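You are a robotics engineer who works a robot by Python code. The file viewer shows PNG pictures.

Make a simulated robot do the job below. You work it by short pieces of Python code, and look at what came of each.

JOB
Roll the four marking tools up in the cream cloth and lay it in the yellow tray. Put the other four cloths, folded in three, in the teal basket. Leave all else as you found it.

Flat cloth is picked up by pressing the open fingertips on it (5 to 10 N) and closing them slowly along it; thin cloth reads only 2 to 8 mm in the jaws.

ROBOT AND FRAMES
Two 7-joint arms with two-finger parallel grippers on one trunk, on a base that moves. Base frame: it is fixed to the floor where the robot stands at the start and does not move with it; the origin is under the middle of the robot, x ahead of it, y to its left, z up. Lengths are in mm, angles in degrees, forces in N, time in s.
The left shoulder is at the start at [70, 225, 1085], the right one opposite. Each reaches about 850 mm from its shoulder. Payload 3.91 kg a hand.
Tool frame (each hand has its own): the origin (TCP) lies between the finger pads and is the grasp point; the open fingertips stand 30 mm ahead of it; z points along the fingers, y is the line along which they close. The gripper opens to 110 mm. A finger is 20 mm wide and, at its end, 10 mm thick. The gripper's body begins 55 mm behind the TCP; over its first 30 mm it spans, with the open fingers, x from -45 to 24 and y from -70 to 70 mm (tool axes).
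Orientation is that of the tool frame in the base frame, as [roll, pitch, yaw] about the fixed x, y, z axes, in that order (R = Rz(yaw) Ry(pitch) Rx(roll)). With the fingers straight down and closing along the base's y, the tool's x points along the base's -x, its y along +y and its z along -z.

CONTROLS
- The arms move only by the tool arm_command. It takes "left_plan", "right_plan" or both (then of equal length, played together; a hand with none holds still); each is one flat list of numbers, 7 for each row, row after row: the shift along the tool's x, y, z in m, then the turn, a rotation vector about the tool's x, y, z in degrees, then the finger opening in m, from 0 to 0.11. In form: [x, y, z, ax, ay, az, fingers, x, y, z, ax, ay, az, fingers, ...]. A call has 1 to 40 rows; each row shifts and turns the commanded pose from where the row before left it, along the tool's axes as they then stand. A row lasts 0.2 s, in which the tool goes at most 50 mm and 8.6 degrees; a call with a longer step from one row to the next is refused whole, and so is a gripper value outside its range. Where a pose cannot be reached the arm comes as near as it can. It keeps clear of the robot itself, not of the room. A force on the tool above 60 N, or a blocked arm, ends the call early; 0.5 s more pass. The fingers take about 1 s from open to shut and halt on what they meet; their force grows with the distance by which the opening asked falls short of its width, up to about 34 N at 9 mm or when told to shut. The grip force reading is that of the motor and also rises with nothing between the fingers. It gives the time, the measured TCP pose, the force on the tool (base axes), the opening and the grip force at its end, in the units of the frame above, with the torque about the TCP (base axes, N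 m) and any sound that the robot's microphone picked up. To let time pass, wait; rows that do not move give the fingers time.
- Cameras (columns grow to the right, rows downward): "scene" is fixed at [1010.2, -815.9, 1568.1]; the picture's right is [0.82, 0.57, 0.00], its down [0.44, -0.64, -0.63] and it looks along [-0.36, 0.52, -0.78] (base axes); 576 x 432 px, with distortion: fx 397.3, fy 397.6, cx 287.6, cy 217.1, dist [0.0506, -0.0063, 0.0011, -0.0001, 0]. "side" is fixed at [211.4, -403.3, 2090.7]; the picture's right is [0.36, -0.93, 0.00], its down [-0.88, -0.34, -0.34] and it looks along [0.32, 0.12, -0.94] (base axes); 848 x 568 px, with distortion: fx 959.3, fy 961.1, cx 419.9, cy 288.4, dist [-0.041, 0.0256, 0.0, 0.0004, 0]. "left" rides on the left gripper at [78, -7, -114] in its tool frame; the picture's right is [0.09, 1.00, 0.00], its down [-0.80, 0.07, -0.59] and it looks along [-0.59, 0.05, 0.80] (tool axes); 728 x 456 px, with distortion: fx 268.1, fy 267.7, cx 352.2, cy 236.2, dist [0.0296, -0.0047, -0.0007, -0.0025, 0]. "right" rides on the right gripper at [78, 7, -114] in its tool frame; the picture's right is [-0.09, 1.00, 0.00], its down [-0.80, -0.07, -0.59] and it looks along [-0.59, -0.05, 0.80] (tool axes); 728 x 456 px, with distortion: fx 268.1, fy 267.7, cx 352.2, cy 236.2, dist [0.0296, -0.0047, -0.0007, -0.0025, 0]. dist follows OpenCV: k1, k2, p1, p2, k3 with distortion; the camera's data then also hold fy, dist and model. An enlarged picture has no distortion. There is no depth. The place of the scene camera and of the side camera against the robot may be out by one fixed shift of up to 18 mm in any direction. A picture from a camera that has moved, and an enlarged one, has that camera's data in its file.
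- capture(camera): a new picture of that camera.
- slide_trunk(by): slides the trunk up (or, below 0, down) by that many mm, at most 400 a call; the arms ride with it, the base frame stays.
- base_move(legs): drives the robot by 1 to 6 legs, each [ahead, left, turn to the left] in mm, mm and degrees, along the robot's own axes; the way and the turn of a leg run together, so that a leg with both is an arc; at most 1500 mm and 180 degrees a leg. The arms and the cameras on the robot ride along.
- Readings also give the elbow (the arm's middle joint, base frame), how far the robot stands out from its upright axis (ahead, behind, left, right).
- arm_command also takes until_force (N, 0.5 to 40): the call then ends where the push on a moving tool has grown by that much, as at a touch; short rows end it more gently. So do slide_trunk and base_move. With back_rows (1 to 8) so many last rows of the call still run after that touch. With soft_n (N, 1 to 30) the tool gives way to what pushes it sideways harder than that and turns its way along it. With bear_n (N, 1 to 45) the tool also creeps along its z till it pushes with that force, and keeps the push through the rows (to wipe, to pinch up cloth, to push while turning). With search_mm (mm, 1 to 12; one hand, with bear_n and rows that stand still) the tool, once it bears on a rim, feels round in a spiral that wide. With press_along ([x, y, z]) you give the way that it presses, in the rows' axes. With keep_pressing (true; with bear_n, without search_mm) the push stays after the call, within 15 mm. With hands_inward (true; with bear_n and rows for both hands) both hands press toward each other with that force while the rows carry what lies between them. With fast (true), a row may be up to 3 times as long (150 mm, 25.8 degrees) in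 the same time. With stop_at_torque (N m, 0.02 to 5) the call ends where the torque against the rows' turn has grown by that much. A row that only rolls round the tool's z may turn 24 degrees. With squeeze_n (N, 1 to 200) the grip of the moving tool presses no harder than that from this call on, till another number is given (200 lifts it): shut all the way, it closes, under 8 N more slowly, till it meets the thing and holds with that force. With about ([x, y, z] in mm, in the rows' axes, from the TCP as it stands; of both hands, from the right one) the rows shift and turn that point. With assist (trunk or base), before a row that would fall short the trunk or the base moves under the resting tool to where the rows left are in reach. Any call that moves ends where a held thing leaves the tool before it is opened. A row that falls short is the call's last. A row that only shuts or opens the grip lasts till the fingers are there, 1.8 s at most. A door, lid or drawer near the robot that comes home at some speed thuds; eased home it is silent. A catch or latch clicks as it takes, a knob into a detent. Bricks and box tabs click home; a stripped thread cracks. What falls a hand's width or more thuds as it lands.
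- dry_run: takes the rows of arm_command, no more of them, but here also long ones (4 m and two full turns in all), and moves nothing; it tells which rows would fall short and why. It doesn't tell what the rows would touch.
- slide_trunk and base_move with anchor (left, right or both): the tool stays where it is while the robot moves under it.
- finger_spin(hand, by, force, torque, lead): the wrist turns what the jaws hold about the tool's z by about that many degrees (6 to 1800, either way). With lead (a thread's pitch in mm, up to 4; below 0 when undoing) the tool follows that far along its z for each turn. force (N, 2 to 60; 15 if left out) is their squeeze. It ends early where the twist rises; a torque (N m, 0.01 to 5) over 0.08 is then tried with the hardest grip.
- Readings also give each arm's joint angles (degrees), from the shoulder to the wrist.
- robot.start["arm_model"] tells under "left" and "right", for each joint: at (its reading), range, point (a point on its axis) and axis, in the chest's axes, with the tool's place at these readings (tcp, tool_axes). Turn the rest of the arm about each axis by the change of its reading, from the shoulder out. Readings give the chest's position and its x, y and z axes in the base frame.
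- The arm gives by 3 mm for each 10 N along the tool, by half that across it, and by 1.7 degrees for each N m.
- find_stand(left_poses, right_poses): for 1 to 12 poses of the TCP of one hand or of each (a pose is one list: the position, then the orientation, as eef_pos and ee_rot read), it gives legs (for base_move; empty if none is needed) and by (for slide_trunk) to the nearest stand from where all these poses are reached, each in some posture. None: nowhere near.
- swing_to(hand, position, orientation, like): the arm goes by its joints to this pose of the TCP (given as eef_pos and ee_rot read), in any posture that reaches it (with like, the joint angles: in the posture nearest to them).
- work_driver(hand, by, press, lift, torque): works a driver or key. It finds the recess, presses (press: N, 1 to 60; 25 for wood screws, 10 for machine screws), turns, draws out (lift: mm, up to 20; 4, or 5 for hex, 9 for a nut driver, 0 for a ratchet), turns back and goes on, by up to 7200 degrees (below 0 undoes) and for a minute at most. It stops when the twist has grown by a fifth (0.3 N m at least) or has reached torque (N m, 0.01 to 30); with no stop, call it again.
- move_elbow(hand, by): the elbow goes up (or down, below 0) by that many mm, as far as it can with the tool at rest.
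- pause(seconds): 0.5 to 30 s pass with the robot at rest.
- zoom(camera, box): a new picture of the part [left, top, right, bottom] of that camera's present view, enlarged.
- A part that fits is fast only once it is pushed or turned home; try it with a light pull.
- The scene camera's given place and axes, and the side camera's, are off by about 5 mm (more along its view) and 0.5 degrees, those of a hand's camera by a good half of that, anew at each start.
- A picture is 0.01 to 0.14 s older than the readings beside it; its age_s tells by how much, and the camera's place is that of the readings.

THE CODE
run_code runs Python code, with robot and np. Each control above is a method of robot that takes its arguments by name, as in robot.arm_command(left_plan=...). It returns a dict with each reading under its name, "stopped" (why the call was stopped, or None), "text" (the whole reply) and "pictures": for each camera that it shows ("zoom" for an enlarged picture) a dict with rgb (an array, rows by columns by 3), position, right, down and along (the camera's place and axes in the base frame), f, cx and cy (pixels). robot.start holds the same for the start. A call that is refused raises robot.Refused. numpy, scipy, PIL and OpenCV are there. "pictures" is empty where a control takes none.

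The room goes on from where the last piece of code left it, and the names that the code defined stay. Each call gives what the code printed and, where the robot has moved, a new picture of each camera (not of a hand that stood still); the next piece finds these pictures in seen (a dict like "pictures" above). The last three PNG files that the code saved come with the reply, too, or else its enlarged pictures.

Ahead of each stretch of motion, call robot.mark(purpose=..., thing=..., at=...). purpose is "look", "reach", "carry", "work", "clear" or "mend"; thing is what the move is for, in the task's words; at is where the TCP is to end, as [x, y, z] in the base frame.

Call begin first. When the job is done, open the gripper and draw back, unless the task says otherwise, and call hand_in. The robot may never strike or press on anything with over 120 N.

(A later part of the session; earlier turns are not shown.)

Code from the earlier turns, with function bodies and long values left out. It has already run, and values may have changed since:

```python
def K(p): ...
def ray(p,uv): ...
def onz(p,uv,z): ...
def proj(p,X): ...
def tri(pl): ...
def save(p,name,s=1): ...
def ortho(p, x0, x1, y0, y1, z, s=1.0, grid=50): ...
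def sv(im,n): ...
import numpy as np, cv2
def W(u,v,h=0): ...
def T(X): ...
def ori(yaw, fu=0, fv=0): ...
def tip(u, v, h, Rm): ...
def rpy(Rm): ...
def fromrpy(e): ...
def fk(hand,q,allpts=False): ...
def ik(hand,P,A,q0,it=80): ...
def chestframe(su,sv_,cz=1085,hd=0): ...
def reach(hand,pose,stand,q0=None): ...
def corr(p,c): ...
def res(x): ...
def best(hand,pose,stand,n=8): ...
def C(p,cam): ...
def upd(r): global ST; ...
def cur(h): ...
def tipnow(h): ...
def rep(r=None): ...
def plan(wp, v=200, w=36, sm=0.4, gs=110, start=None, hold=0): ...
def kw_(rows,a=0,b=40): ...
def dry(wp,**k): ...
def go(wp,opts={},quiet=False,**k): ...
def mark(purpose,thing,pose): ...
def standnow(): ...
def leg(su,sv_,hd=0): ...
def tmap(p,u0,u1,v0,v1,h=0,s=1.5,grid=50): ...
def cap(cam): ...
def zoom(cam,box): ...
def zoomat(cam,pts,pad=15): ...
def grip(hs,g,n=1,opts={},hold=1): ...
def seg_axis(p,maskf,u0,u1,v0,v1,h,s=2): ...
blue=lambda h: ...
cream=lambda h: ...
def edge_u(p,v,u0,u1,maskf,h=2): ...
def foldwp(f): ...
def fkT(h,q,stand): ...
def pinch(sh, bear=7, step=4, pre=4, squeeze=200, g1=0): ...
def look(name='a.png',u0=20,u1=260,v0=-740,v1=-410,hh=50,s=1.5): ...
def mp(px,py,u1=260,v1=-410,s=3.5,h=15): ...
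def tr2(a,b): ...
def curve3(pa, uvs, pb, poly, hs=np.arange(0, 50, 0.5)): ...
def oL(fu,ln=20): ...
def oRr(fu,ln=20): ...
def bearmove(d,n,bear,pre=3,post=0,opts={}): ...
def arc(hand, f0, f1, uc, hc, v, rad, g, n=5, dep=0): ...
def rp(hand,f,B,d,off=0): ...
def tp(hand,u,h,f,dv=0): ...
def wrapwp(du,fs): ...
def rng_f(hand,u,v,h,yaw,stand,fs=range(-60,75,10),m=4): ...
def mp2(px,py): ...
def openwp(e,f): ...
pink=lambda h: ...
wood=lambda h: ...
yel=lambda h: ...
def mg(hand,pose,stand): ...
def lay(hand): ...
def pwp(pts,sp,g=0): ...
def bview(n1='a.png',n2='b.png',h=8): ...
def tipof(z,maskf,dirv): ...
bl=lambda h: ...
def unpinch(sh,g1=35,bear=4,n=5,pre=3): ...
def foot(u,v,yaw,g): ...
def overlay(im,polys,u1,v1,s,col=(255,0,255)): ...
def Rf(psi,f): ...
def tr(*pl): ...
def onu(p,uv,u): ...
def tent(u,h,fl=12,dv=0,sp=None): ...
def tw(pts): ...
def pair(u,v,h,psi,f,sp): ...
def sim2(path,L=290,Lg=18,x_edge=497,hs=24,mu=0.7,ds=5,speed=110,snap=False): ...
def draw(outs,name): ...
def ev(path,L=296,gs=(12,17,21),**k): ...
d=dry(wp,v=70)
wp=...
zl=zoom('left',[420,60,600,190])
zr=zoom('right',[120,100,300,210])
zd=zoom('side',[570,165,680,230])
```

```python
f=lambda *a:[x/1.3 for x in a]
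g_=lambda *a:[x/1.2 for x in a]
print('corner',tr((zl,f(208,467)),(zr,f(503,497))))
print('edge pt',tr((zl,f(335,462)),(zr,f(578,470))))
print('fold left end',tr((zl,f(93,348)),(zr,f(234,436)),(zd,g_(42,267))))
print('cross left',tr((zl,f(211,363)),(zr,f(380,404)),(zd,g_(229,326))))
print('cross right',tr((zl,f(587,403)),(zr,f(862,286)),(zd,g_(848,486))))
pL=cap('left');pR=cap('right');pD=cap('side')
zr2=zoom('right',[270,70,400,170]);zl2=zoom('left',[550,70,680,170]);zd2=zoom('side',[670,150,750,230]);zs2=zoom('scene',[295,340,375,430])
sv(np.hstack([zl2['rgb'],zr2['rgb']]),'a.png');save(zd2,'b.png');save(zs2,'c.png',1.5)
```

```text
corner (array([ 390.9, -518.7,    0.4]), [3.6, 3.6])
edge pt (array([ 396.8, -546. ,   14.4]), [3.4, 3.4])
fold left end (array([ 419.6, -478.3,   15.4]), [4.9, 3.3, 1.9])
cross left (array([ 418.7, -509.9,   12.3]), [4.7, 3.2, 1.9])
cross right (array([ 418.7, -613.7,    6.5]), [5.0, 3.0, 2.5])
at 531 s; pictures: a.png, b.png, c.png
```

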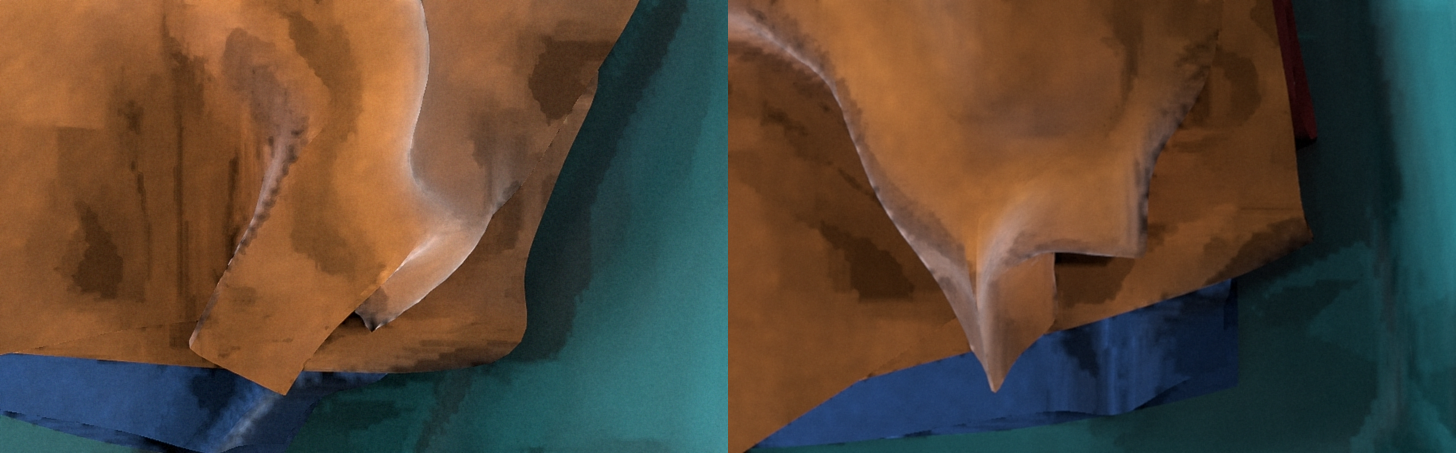

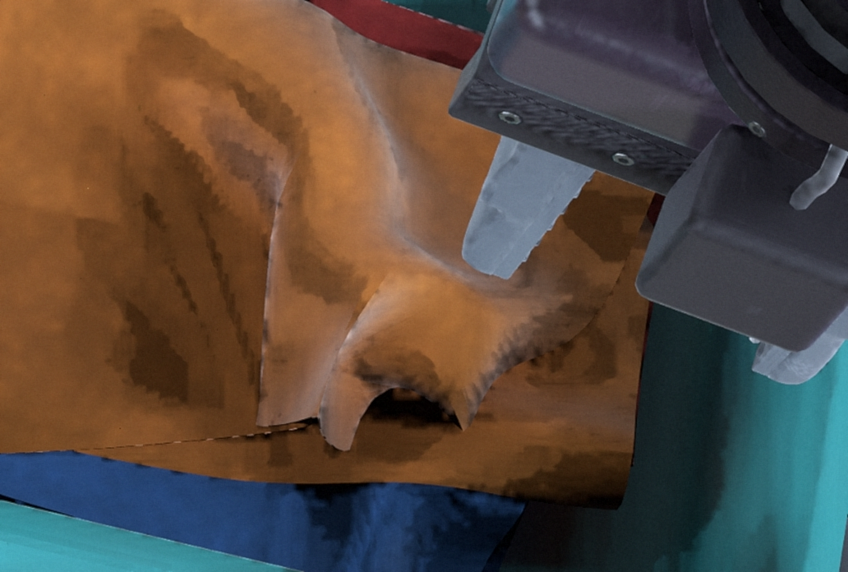

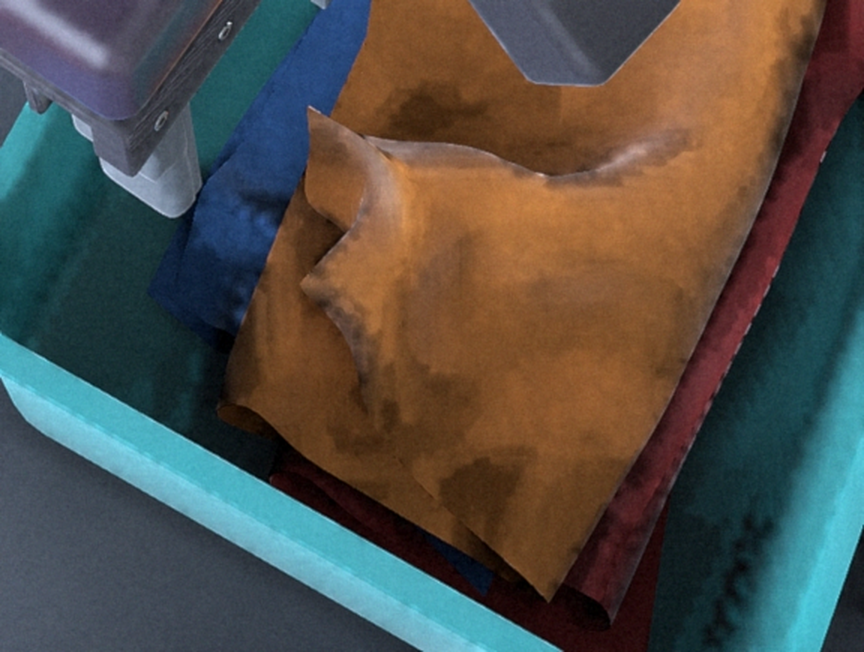

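```python
wp={'left':[(tip(392,-470,160,Rf(184,6)),38),(tip(401,-540,100,ori(187)),35),(tip(401,-545,34,ori(188)),35,90)],
    'right':[(tip(418,-705,145,ori(176,4,2)),40),(tip(428,-715,130,ori(180,3,4)),30),(tip(428,-715,130,ori(180,3,4)),30)]}
d=dry(wp,v=170)
if 'every row' in d['text']:
    mark('mend','orange cloth (square the top layer)',tip(401,-545,6,ori(188)))
    r=go(wp,v=170)
    pL=cap('left')
    im=overlay(tmap(pL,370,470,-620,-470,8,6,20),foot(401,-545,188,35),470,-470,6);sv(im,'a.png')
```

```text
dry 11 rows: every row is in reach
  | left joints allow a turn about the tool's z of: [170.0, -200.0]
  | right joints allow a turn about the tool's z of: [220.0, -150.0]
L tip [ 400.9 -545.9   34.4] z [-0.0, -0.0, -1.0] F [1.9 2.4 1.5] gap 36.0 g 0.1 q [94, 17, -119, 76, -64, 10, -16]
R tip [ 427.6 -714.8  130.3] z [0.05, 0.07, -1.0] F [ 0.8  0.2 -0.4] gap 30.2 g 0.1 q [102, 14, -114, 71, -69, 18, -37]
at 534 s; pictures: scene, right, left, side, a.png
```

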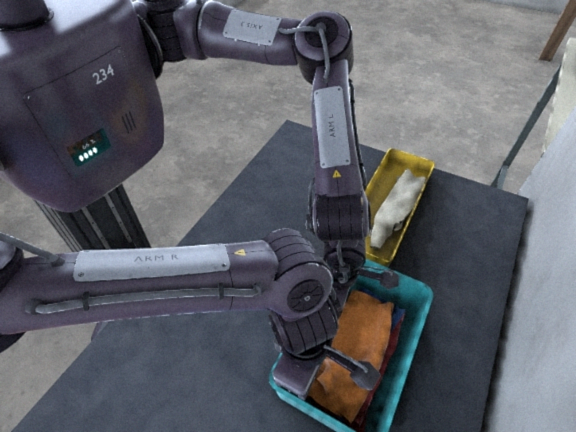

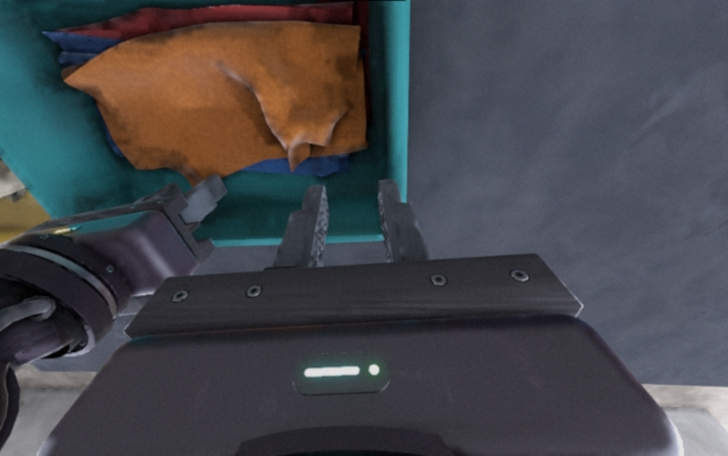

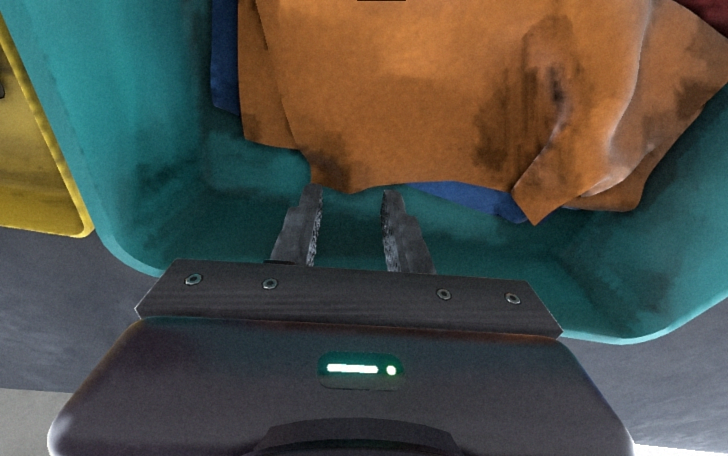

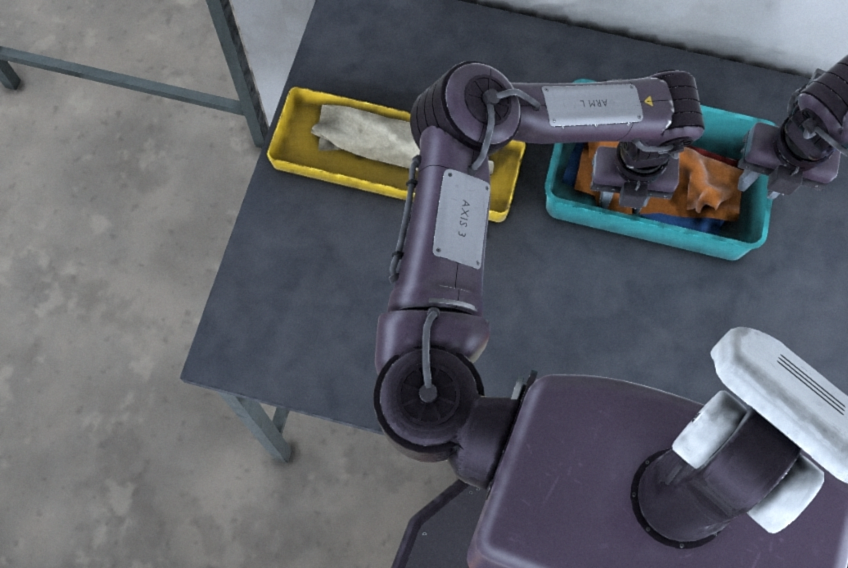

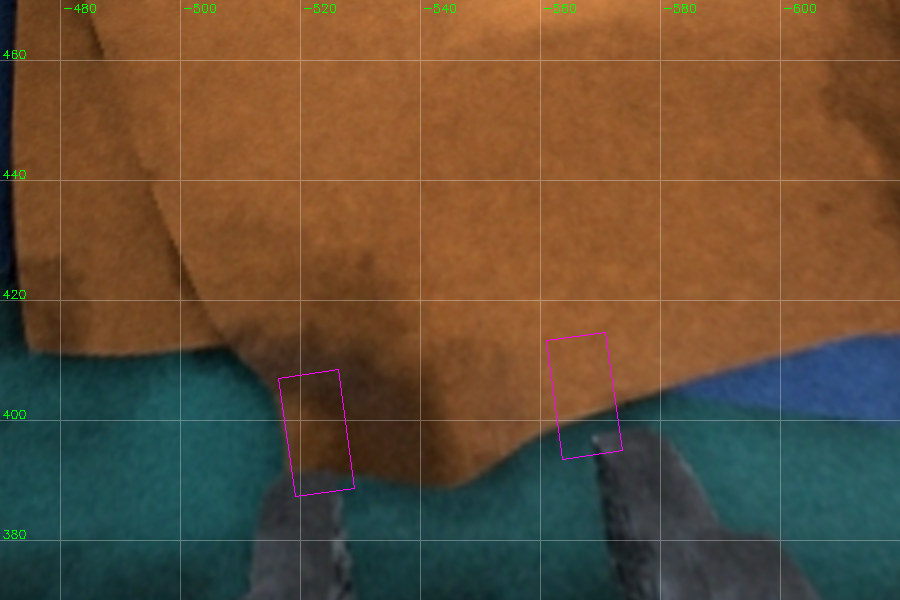

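```python
r=go({'left':[(tip(400.5,-545,10,ori(188)),36)]},v=50)
r=pinch({'left':(0.5,-3)},bear=6,step=6,pre=4)
save(zoom('left',[220,60,520,240]),'a.png',1.4)
```

```text
| left joints allow a turn about the tool's z of: [170.0, -200.0]
L tip [ 399.8 -544.6    9. ] z [0.0, 0.0, -1.0] F [2.5 3.2 0.1] gap 36.0 g 0.1 q [92, 17, -120, 75, -62, 8, -16]
R tip [ 427.7 -715.   130.3] z [0.05, 0.07, -1.0] F [ 0.8  0.  -0.2] gap 30.2 g 0.1 q [102, 14, -114, 71, -69, 18, -37]
  | left joints allow a turn about the tool's z of: [170.0, -200.0]
L tip [ 401.  -547.7    7.9] z [0.01, -0.0, -1.0] F [2.2 2.6 5. ] gap 1.7 g 31.2 q [91, 16, -120, 74, -62, 8, -16]
R tip [ 427.5 -714.9  130.3] z [0.05, 0.07, -1.0] F [ 0.5  0.6 -0.1] gap 30.2 g 0.0 q [102, 14, -114, 70, -69, 18, -37]
at 540 s; pictures: scene, left, side, a.png
```

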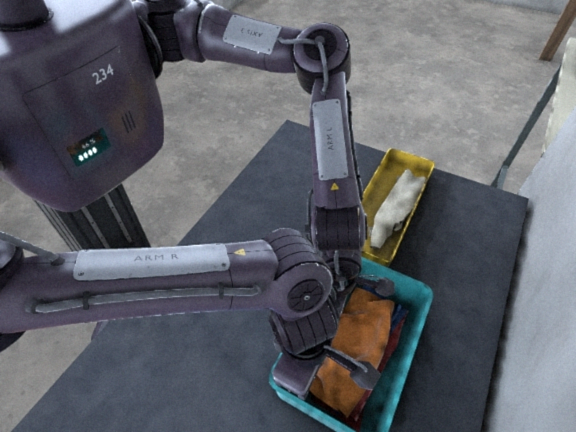

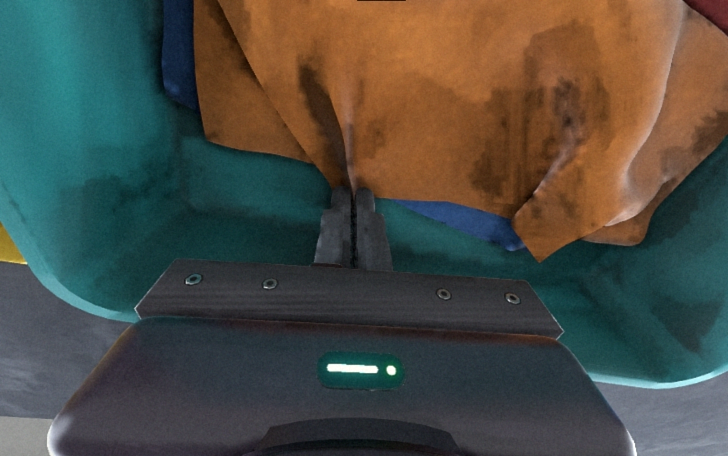

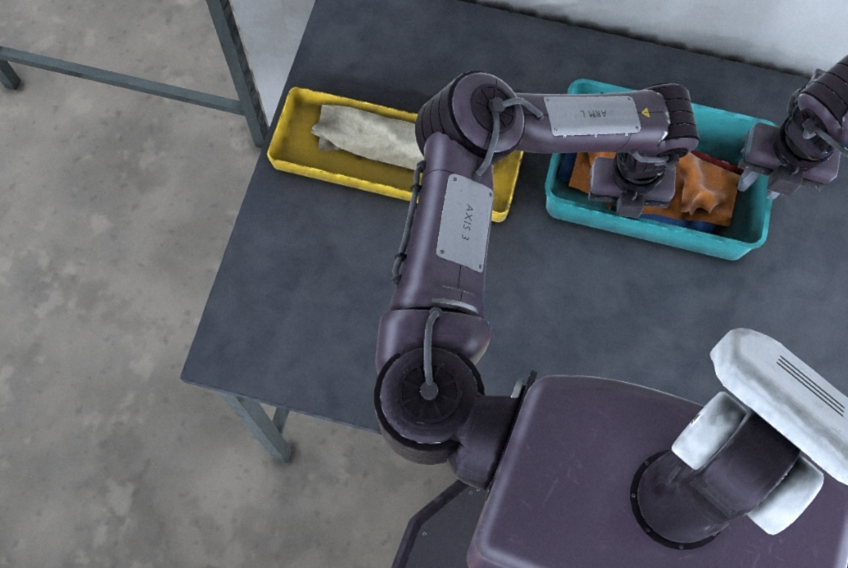

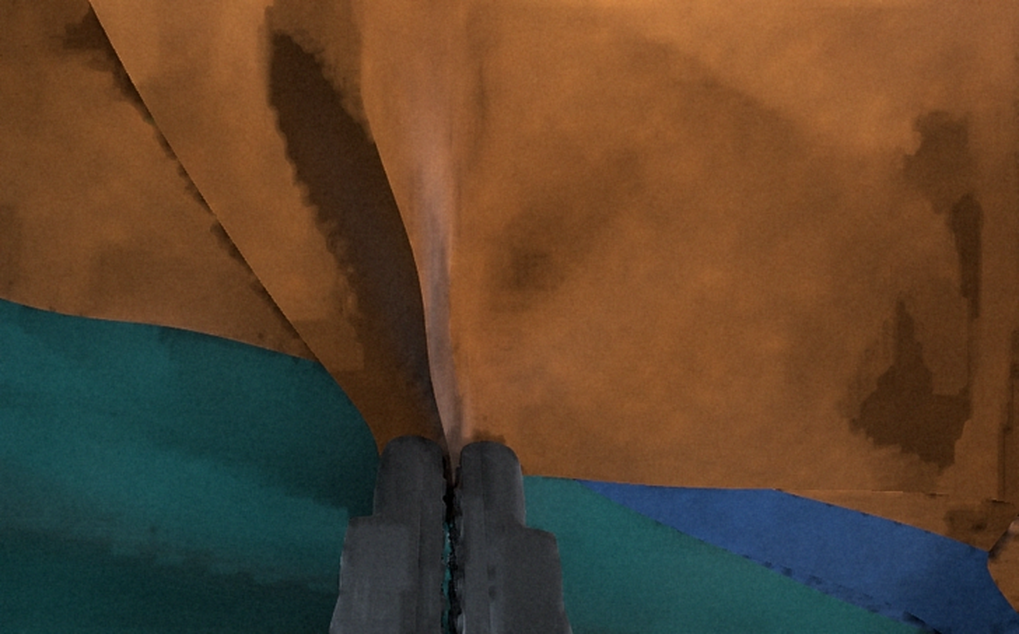

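```python
zr2=zoom('right',[245,90,375,190]);zl2=zoom('left',[490,150,690,275]);zd2=zoom('side',[665,150,745,230]);zs2=zoom('scene',[295,340,375,430])
sv(np.hstack([zl2['rgb'],zr2['rgb']]),'a.png');save(zd2,'b.png');sv(tmap(zr2,390,490,-730,-610,25,7,20),'c.png')
```

```text
at 540 s; pictures: a.png, b.png, c.png
```

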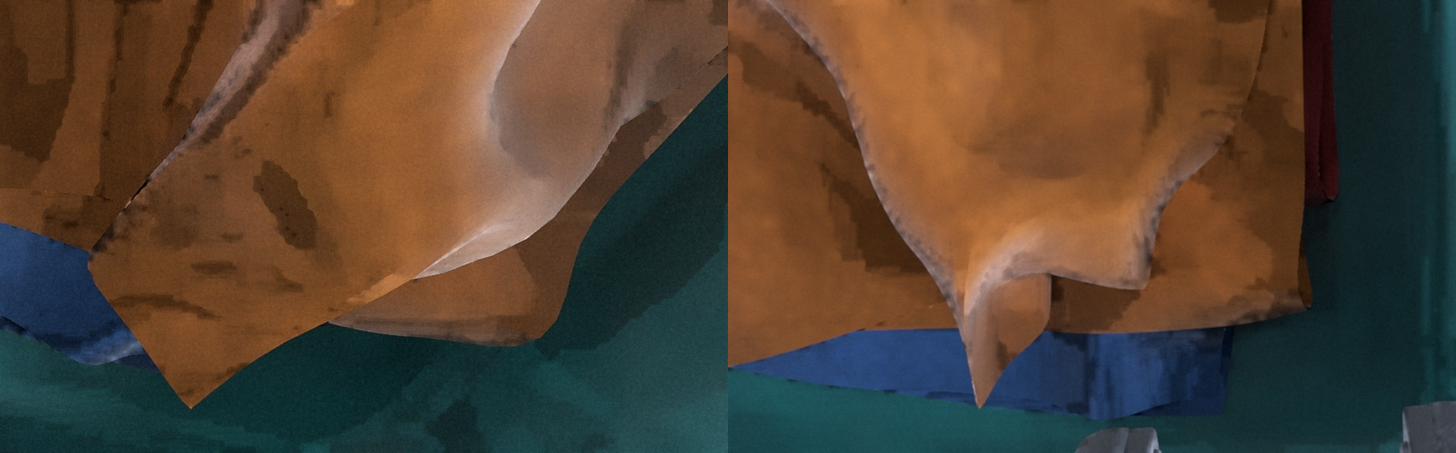

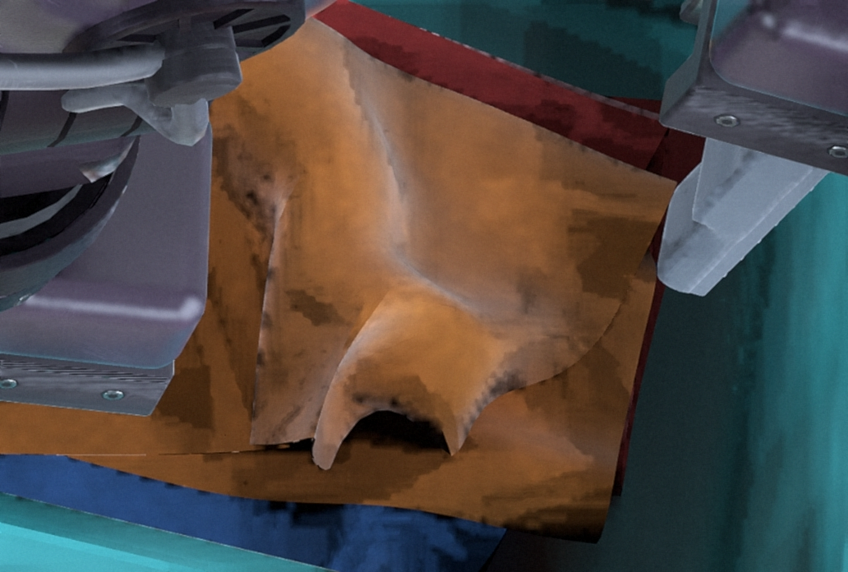

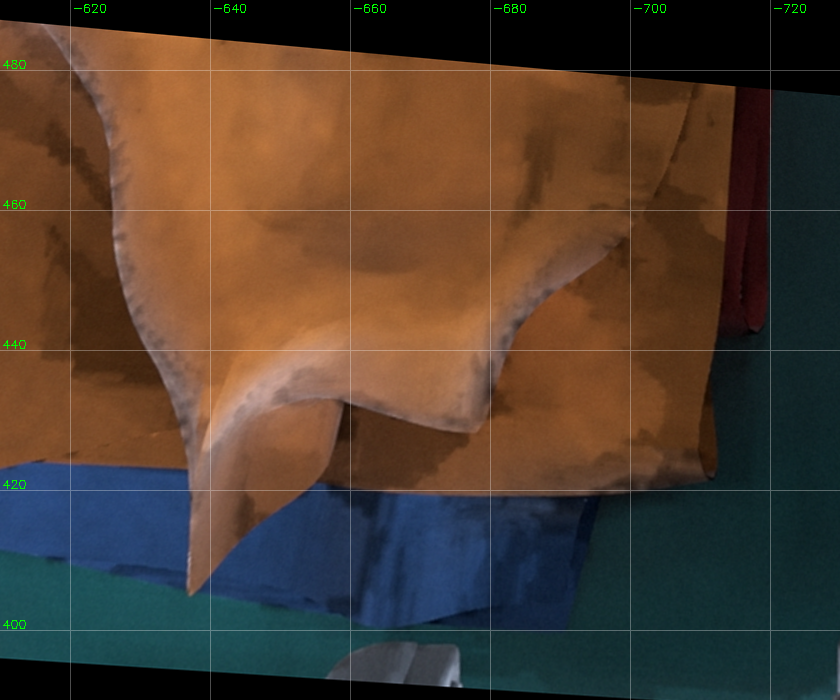

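```python
print('ridge tip',tr((zr2,[252,408]),(zl2,[190,408])))
print('ridge tip side',proj(zd2,[W(*tr((zr2,[252,408]),(zl2,[190,408]))[0])]))
print('arch right',tr((zr2,[417,288]),(zd2,[455,456])),tr((zr2,[417,288]),(zl2,[527,238])))
print('arch top',tr((zr2,[310,272]),(zd2,[385,410])))
print('foot',tr((zr2,[318,325]),(zd2,[325,468])))
print('pleat',tr((zl2,[88,260]),(zd2,[252,444])))
print('fold right end',tr((zr2,[578,308]),(zl2,[545,338]),(zd2,[600,541])))
save(zs2,'a.png',1.6)
```

```text
ridge tip (array([ 409.6, -644.9,   47.8]), [3.7, 3.7])
ridge tip side [[302.8 453.7]]
arch right (array([ 428.5, -678.9,   26.4]), [0.4, 0.4]) (array([ 434.9, -681.7,   39.6]), [2.4, 2.4])
arch top (array([ 433.7, -660.7,   31.4]), [2.4, 2.4])
foot (array([ 421.1, -654.8,   21.5]), [0.2, 0.2])
pleat (array([ 416.8, -635.5,   29.4]), [2.6, 2.6])
fold right end (array([ 419.4, -711.8,   27.1]), [2.9, 2.5, 2.6])
at 540 s; pictures: a.png
```

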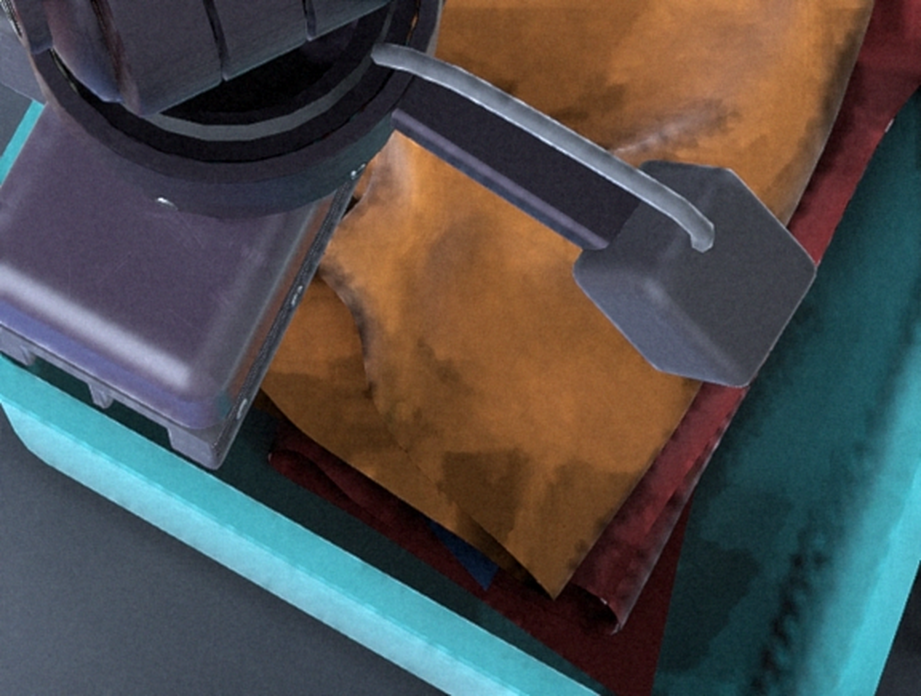

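```python
wp={'left':[(tip(404,-547,22,ori(187,0,-4)),0),(tip(412,-546,32,ori(185,0,-14)),0),(tip(412,-546,32,ori(185,0,-14)),0)],
    'right':[(tip(432,-705,110,ori(180,2,4)),30),(tip(437,-682,80,ori(180,1,4)),30),(tip(437,-676,58,ori(180,0,4)),30)]}
d=dry(wp,v=90)
if 'every row' in d['text']:
    mark('mend','orange cloth (take the right corner)',tip(437,-675,30,ori(180)))
    r=go(wp,v=90)
    zr2=zoom('right',[260,70,440,220]);save(zr2,'b.png',1.4)
    im=overlay(tmap(zr2,400,480,-720,-620,32,8,20),foot(437,-675,180,30),480,-620,8);sv(im,'a.png')
```

```text
dry 7 rows: every row is in reach
  | left joints allow a turn about the tool's z of: [160.0, -220.0]
  | right joints allow a turn about the tool's z of: [230.0, -150.0]
L tip [ 411.7 -545.3   29.1] z [-0.01, -0.24, -0.97] F [0.4 3.1 0.1] gap 1.7 g 31.0 q [91, 28, -116, 79, -53, 13, -24]
R tip [ 437.3 -675.5   58.1] z [0.01, 0.07, -1.0] F [ 0.2  0.2 -0.8] gap 30.2 g 0.1 q [93, 3, -117, 55, -65, 20, -40]
at 541 s; pictures: scene, right, left, side, b.png, a.png
```

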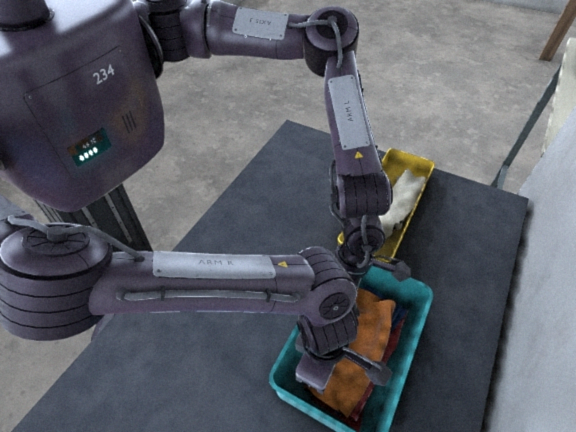

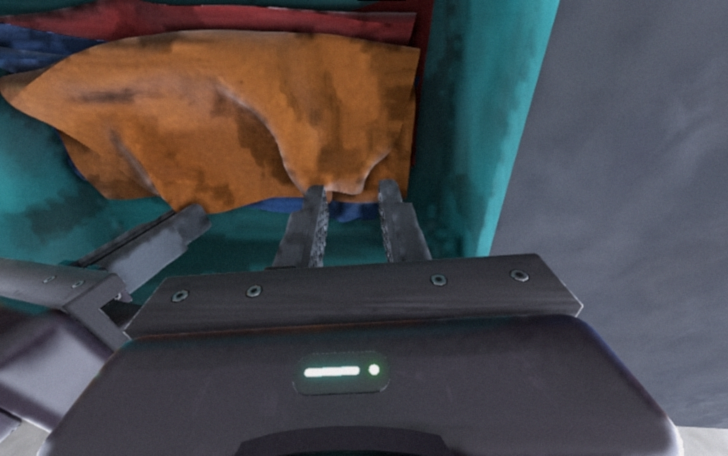

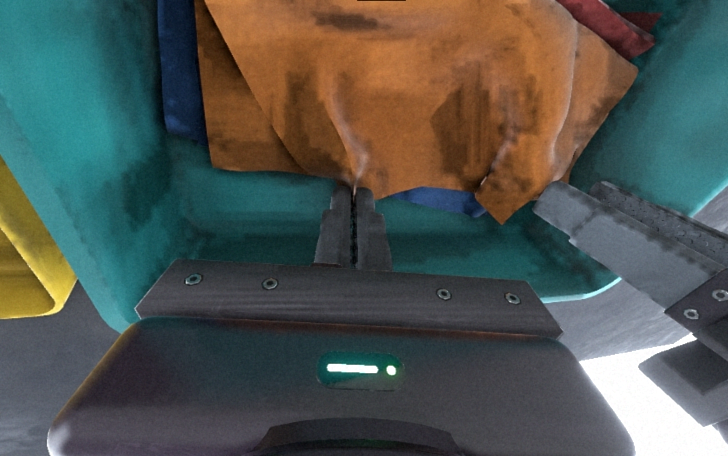

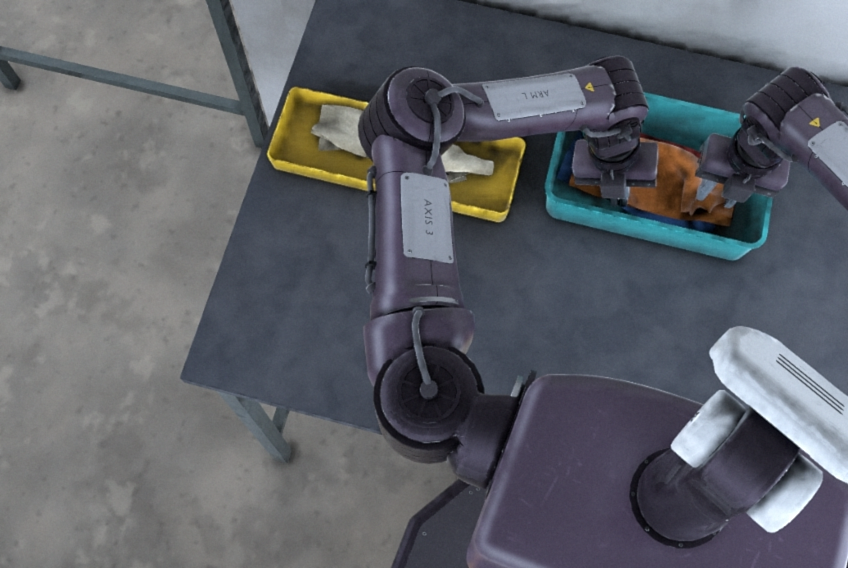

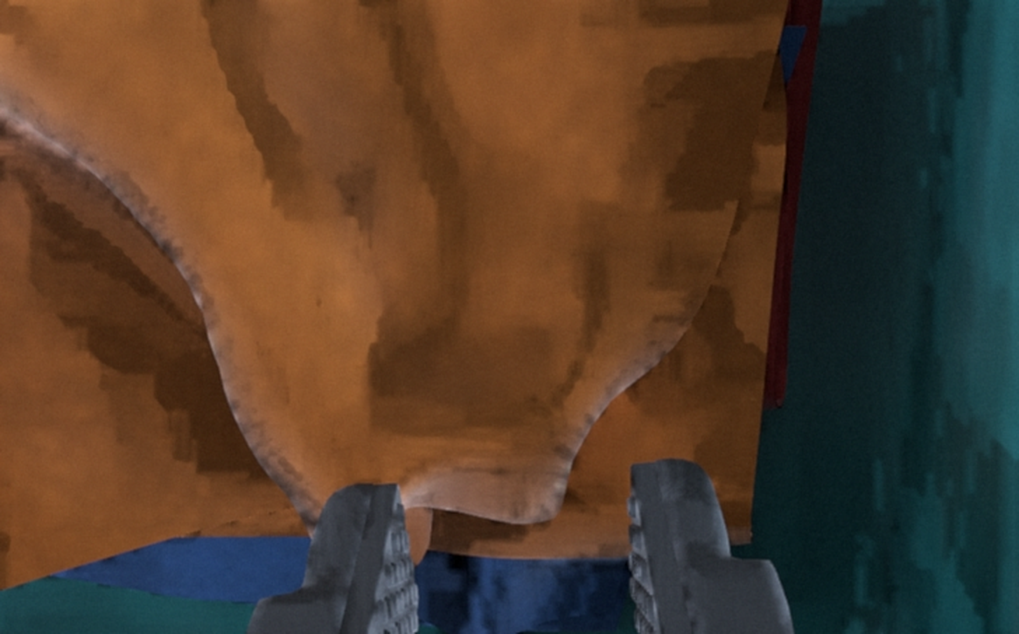

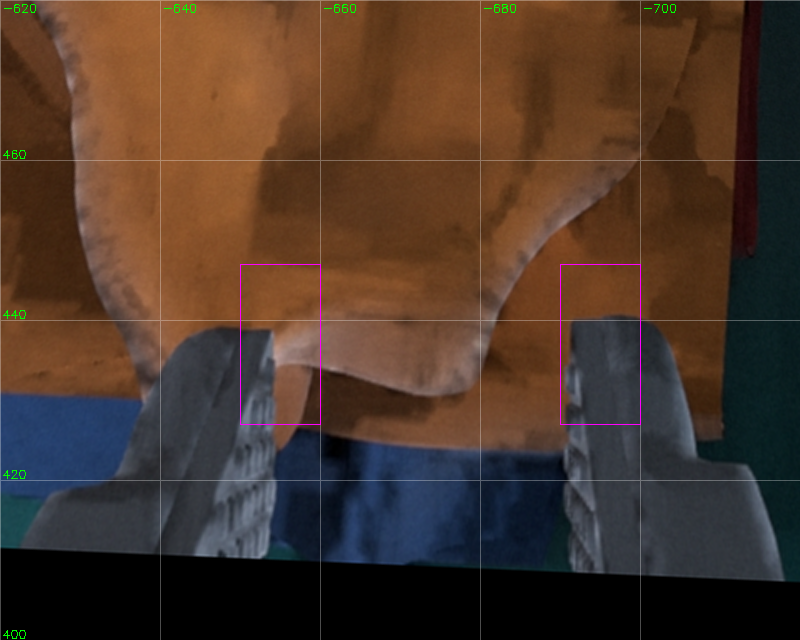

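```python
r=go({'right':[(tip(439,-675,29,ori(180,0,3)),30)]},v=50)
r=go({'right':[(tip(439,-673,29,ori(180,0,3)),0)]},v=50,gs=32,hold=3)
save(zoom('right',[260,70,440,220]),'b.png',1.4);save(zoom('side',[660,150,750,230]),'a.png')
```

```text
| right joints allow a turn about the tool's z of: [240.0, -150.0]
L tip [ 411.8 -545.2   29.1] z [-0.01, -0.24, -0.97] F [ 0.7  2.5 -1.1] gap 1.7 g 31.0 q [91, 28, -116, 79, -53, 13, -24]
R tip [ 438.9 -675.1   28.7] z [-0.01, 0.05, -1.0] F [ 0.6  0.2 -0.6] gap 30.4 g 0.1 q [90, -1, -120, 48, -64, 21, -42]
  | right joints allow a turn about the tool's z of: [240.0, -150.0]
L tip [ 411.8 -545.2   29.1] z [-0.01, -0.24, -0.97] F [ 0.8  2.6 -0.8] gap 1.7 g 31.1 q [91, 28, -116, 79, -53, 13, -24]
R tip [ 439.3 -672.9   28.5] z [0.0, 0.05, -1.0] F [-0.7  0.9 -1.1] gap 1.7 g 28.0 q [90, -1, -120, 50, -64, 20, -41]
at 545 s; pictures: scene, right, side, b.png, a.png
```

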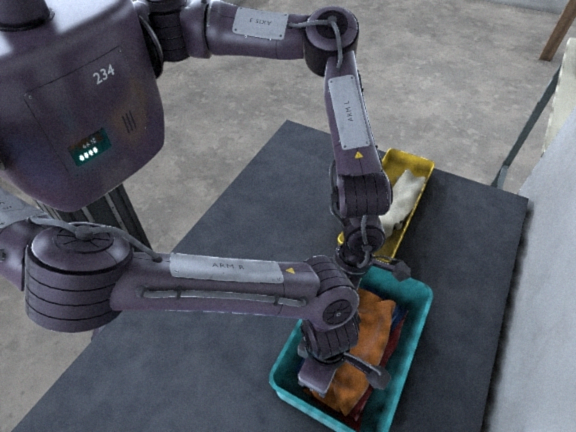

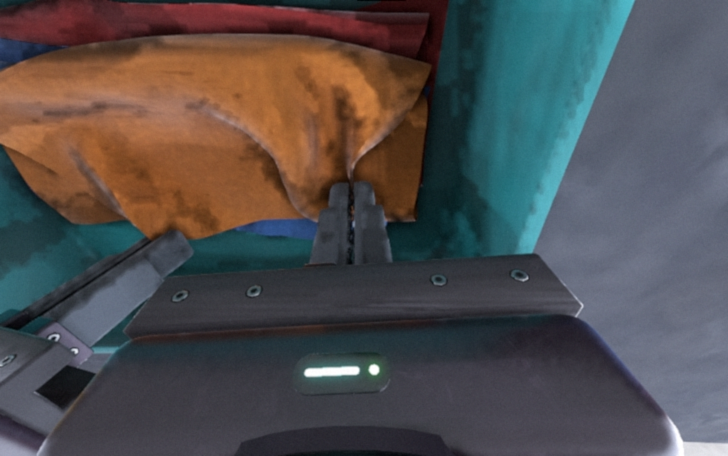

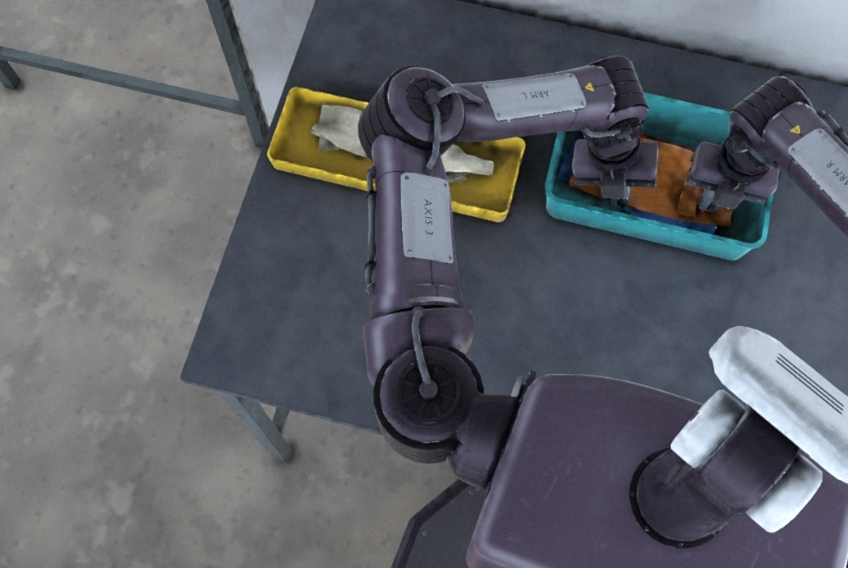

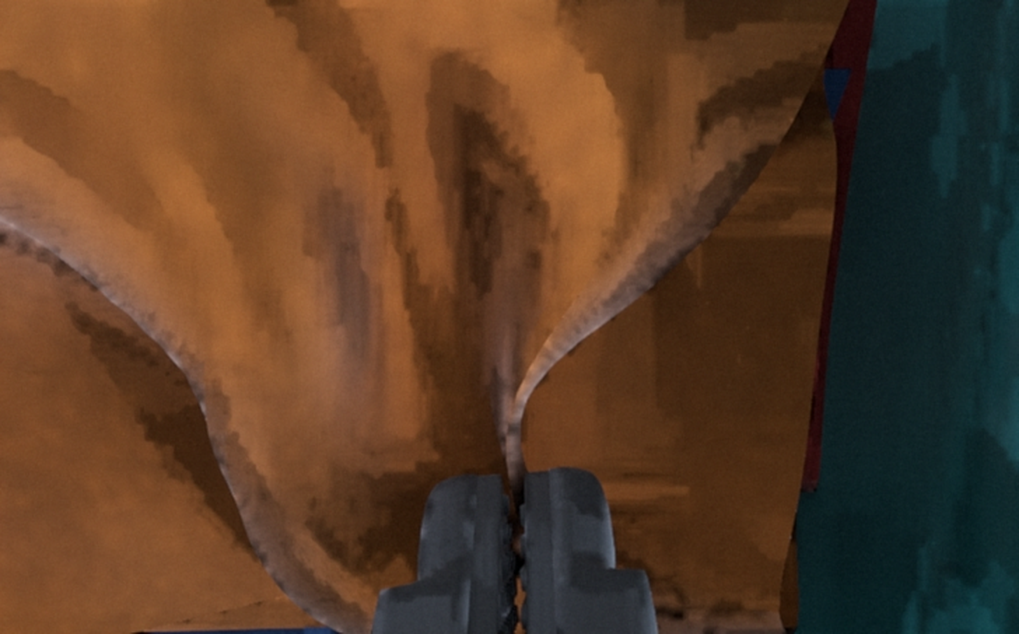

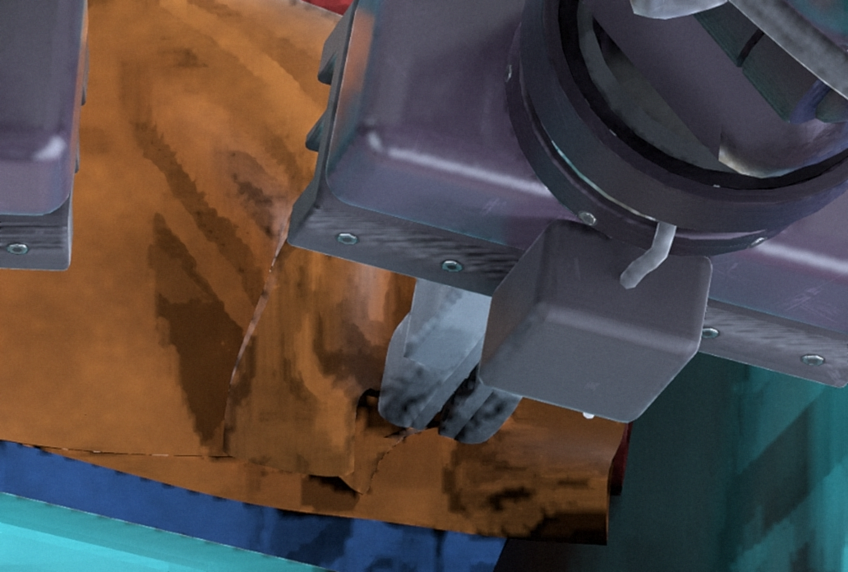

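```python
wp={'left':[(tip(420,-528,38,ori(182,0,-12)),0),(tip(423,-510,36,ori(180,0,-10)),0)],
    'right':[(tip(434,-683,38,ori(180,0,2)),0),(tip(429,-692,36,ori(180,0,0)),0)]}
d=dry(wp,v=30)
if 'every row' in d['text']:
    mark('mend','orange cloth (square the top layer)',wp['right'][-1][0])
    r=go(wp,opts={'until_force':6},v=30)
    bview(h=30)
```

```text
dry 9 rows: every row is in reach
  | left joints allow a turn about the tool's z of: [150.0, -220.0]
  | right joints allow a turn about the tool's z of: [230.0, -150.0]
L tip [ 423.1 -510.7   36.8] z [-0.0, -0.18, -0.98] F [ 1.4 -0.2 -0.2] gap 1.7 g 31.3 q [94, 29, -119, 79, -56, 14, -31]
R tip [ 429.2 -692.4   36.5] z [-0.0, 0.0, -1.0] F [ 0.   3.1 -0.5] gap 1.7 g 27.6 q [92, 2, -120, 55, -66, 18, -40]
at 548 s; pictures: scene, right, left, side, b.png, a.png
```

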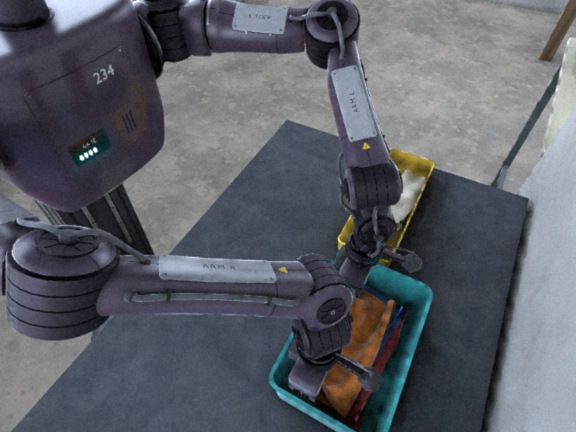

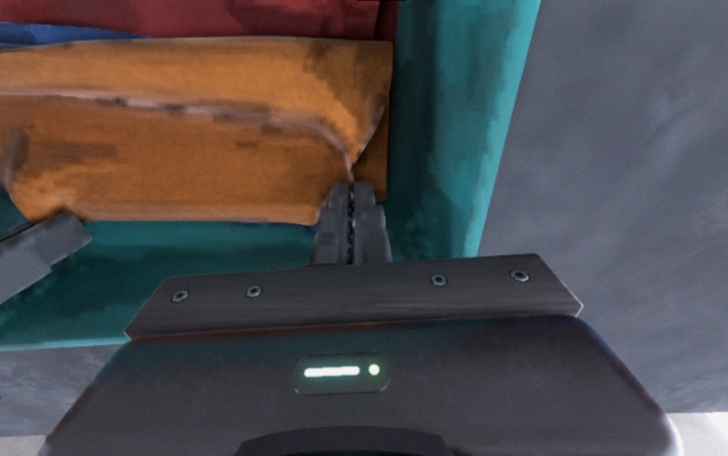

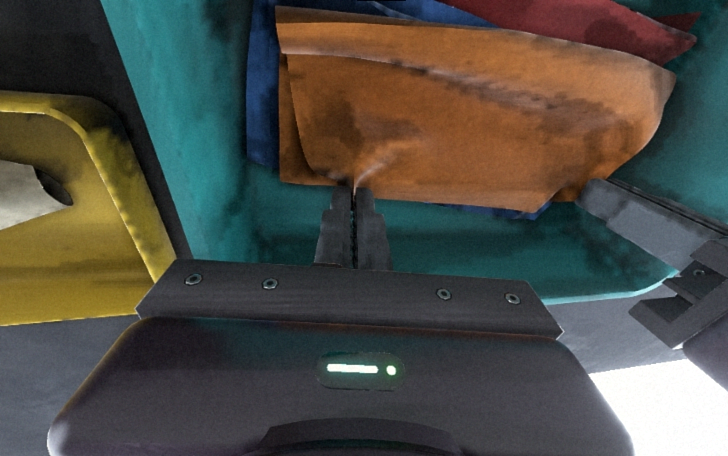

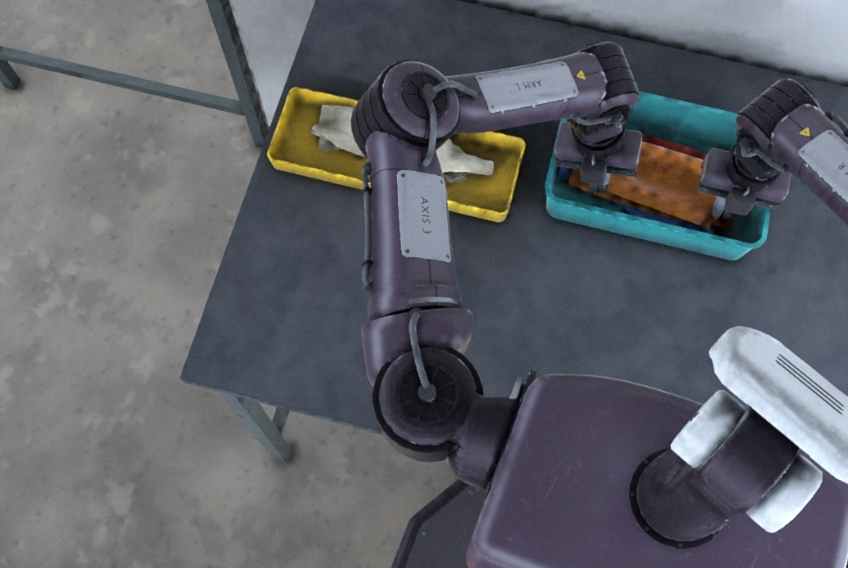

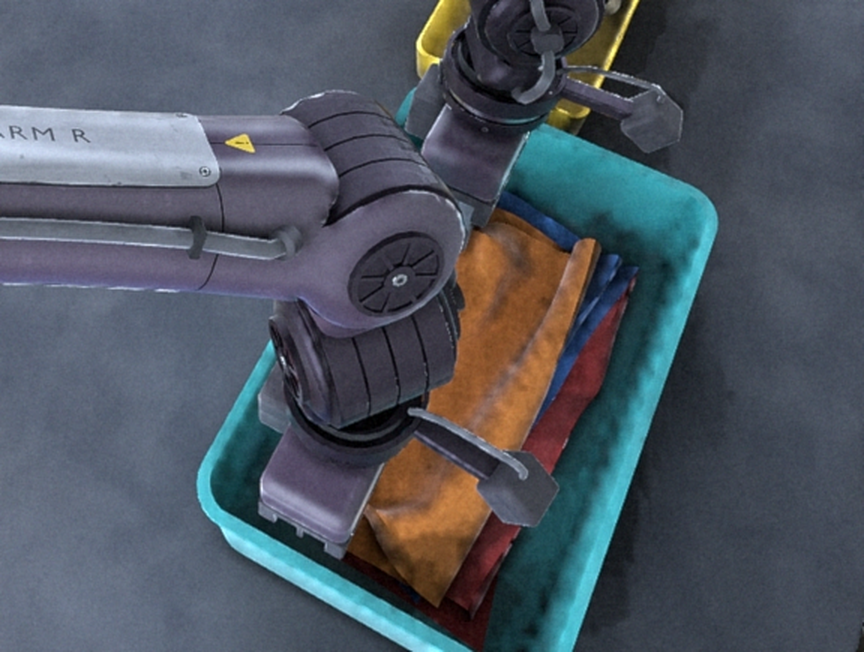

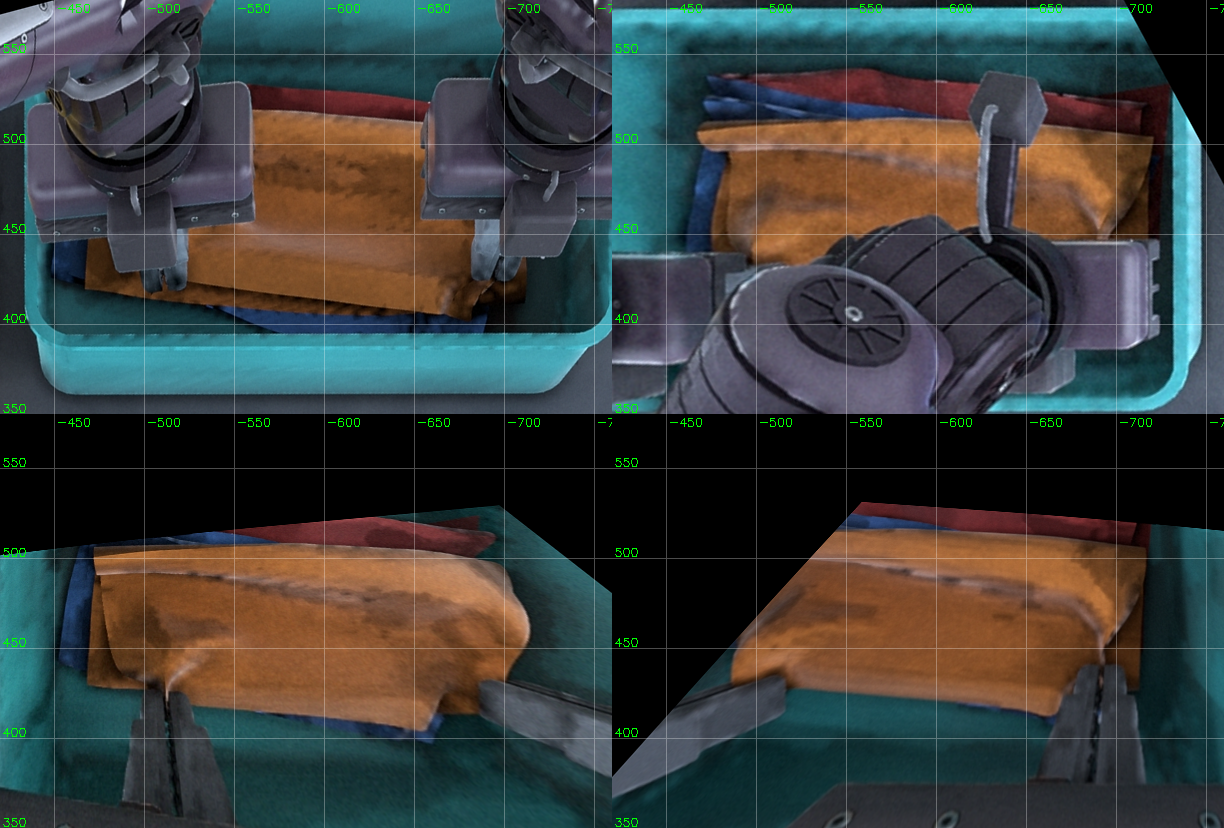

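```python
wp={'left':[(tip(440,-511,58,ori(180,2,-8)),0),(tip(455,-511,66,ori(180,4,-8)),0),(tip(438,-511,48,ori(180,2,-8)),0),(tip(425,-511,31,ori(180,0,-8)),0)],
    'right':[(tip(450,-690,58,ori(180,2,0)),0),(tip(467,-690,66,ori(180,4,0)),0),(tip(450,-690,48,ori(180,2,0)),0),(tip(437,-690,33,ori(180,0,0)),0)]}
d=dry(wp,v=70)
if 'every row' in d['text']:
    r=go(wp,v=70)
    bview(h=30)
```

```text
dry 9 rows: every row is in reach
  | left joints allow a turn about the tool's z of: [150.0, -220.0]
  | right joints allow a turn about the tool's z of: [230.0, -150.0]
L tip [ 425.2 -510.7   30.7] z [0.0, -0.14, -0.99] F [2.5 2.5 0.2] gap 1.7 g 31.5 q [94, 27, -119, 77, -57, 13, -31]
R tip [ 436.8 -690.6   32.5] z [0.0, -0.0, -1.0] F [0.3 1.6 0.1] gap 1.7 g 27.5 q [90, 0, -120, 51, -66, 19, -41]
at 551 s; pictures: scene, right, left, side, b.png, a.png
```

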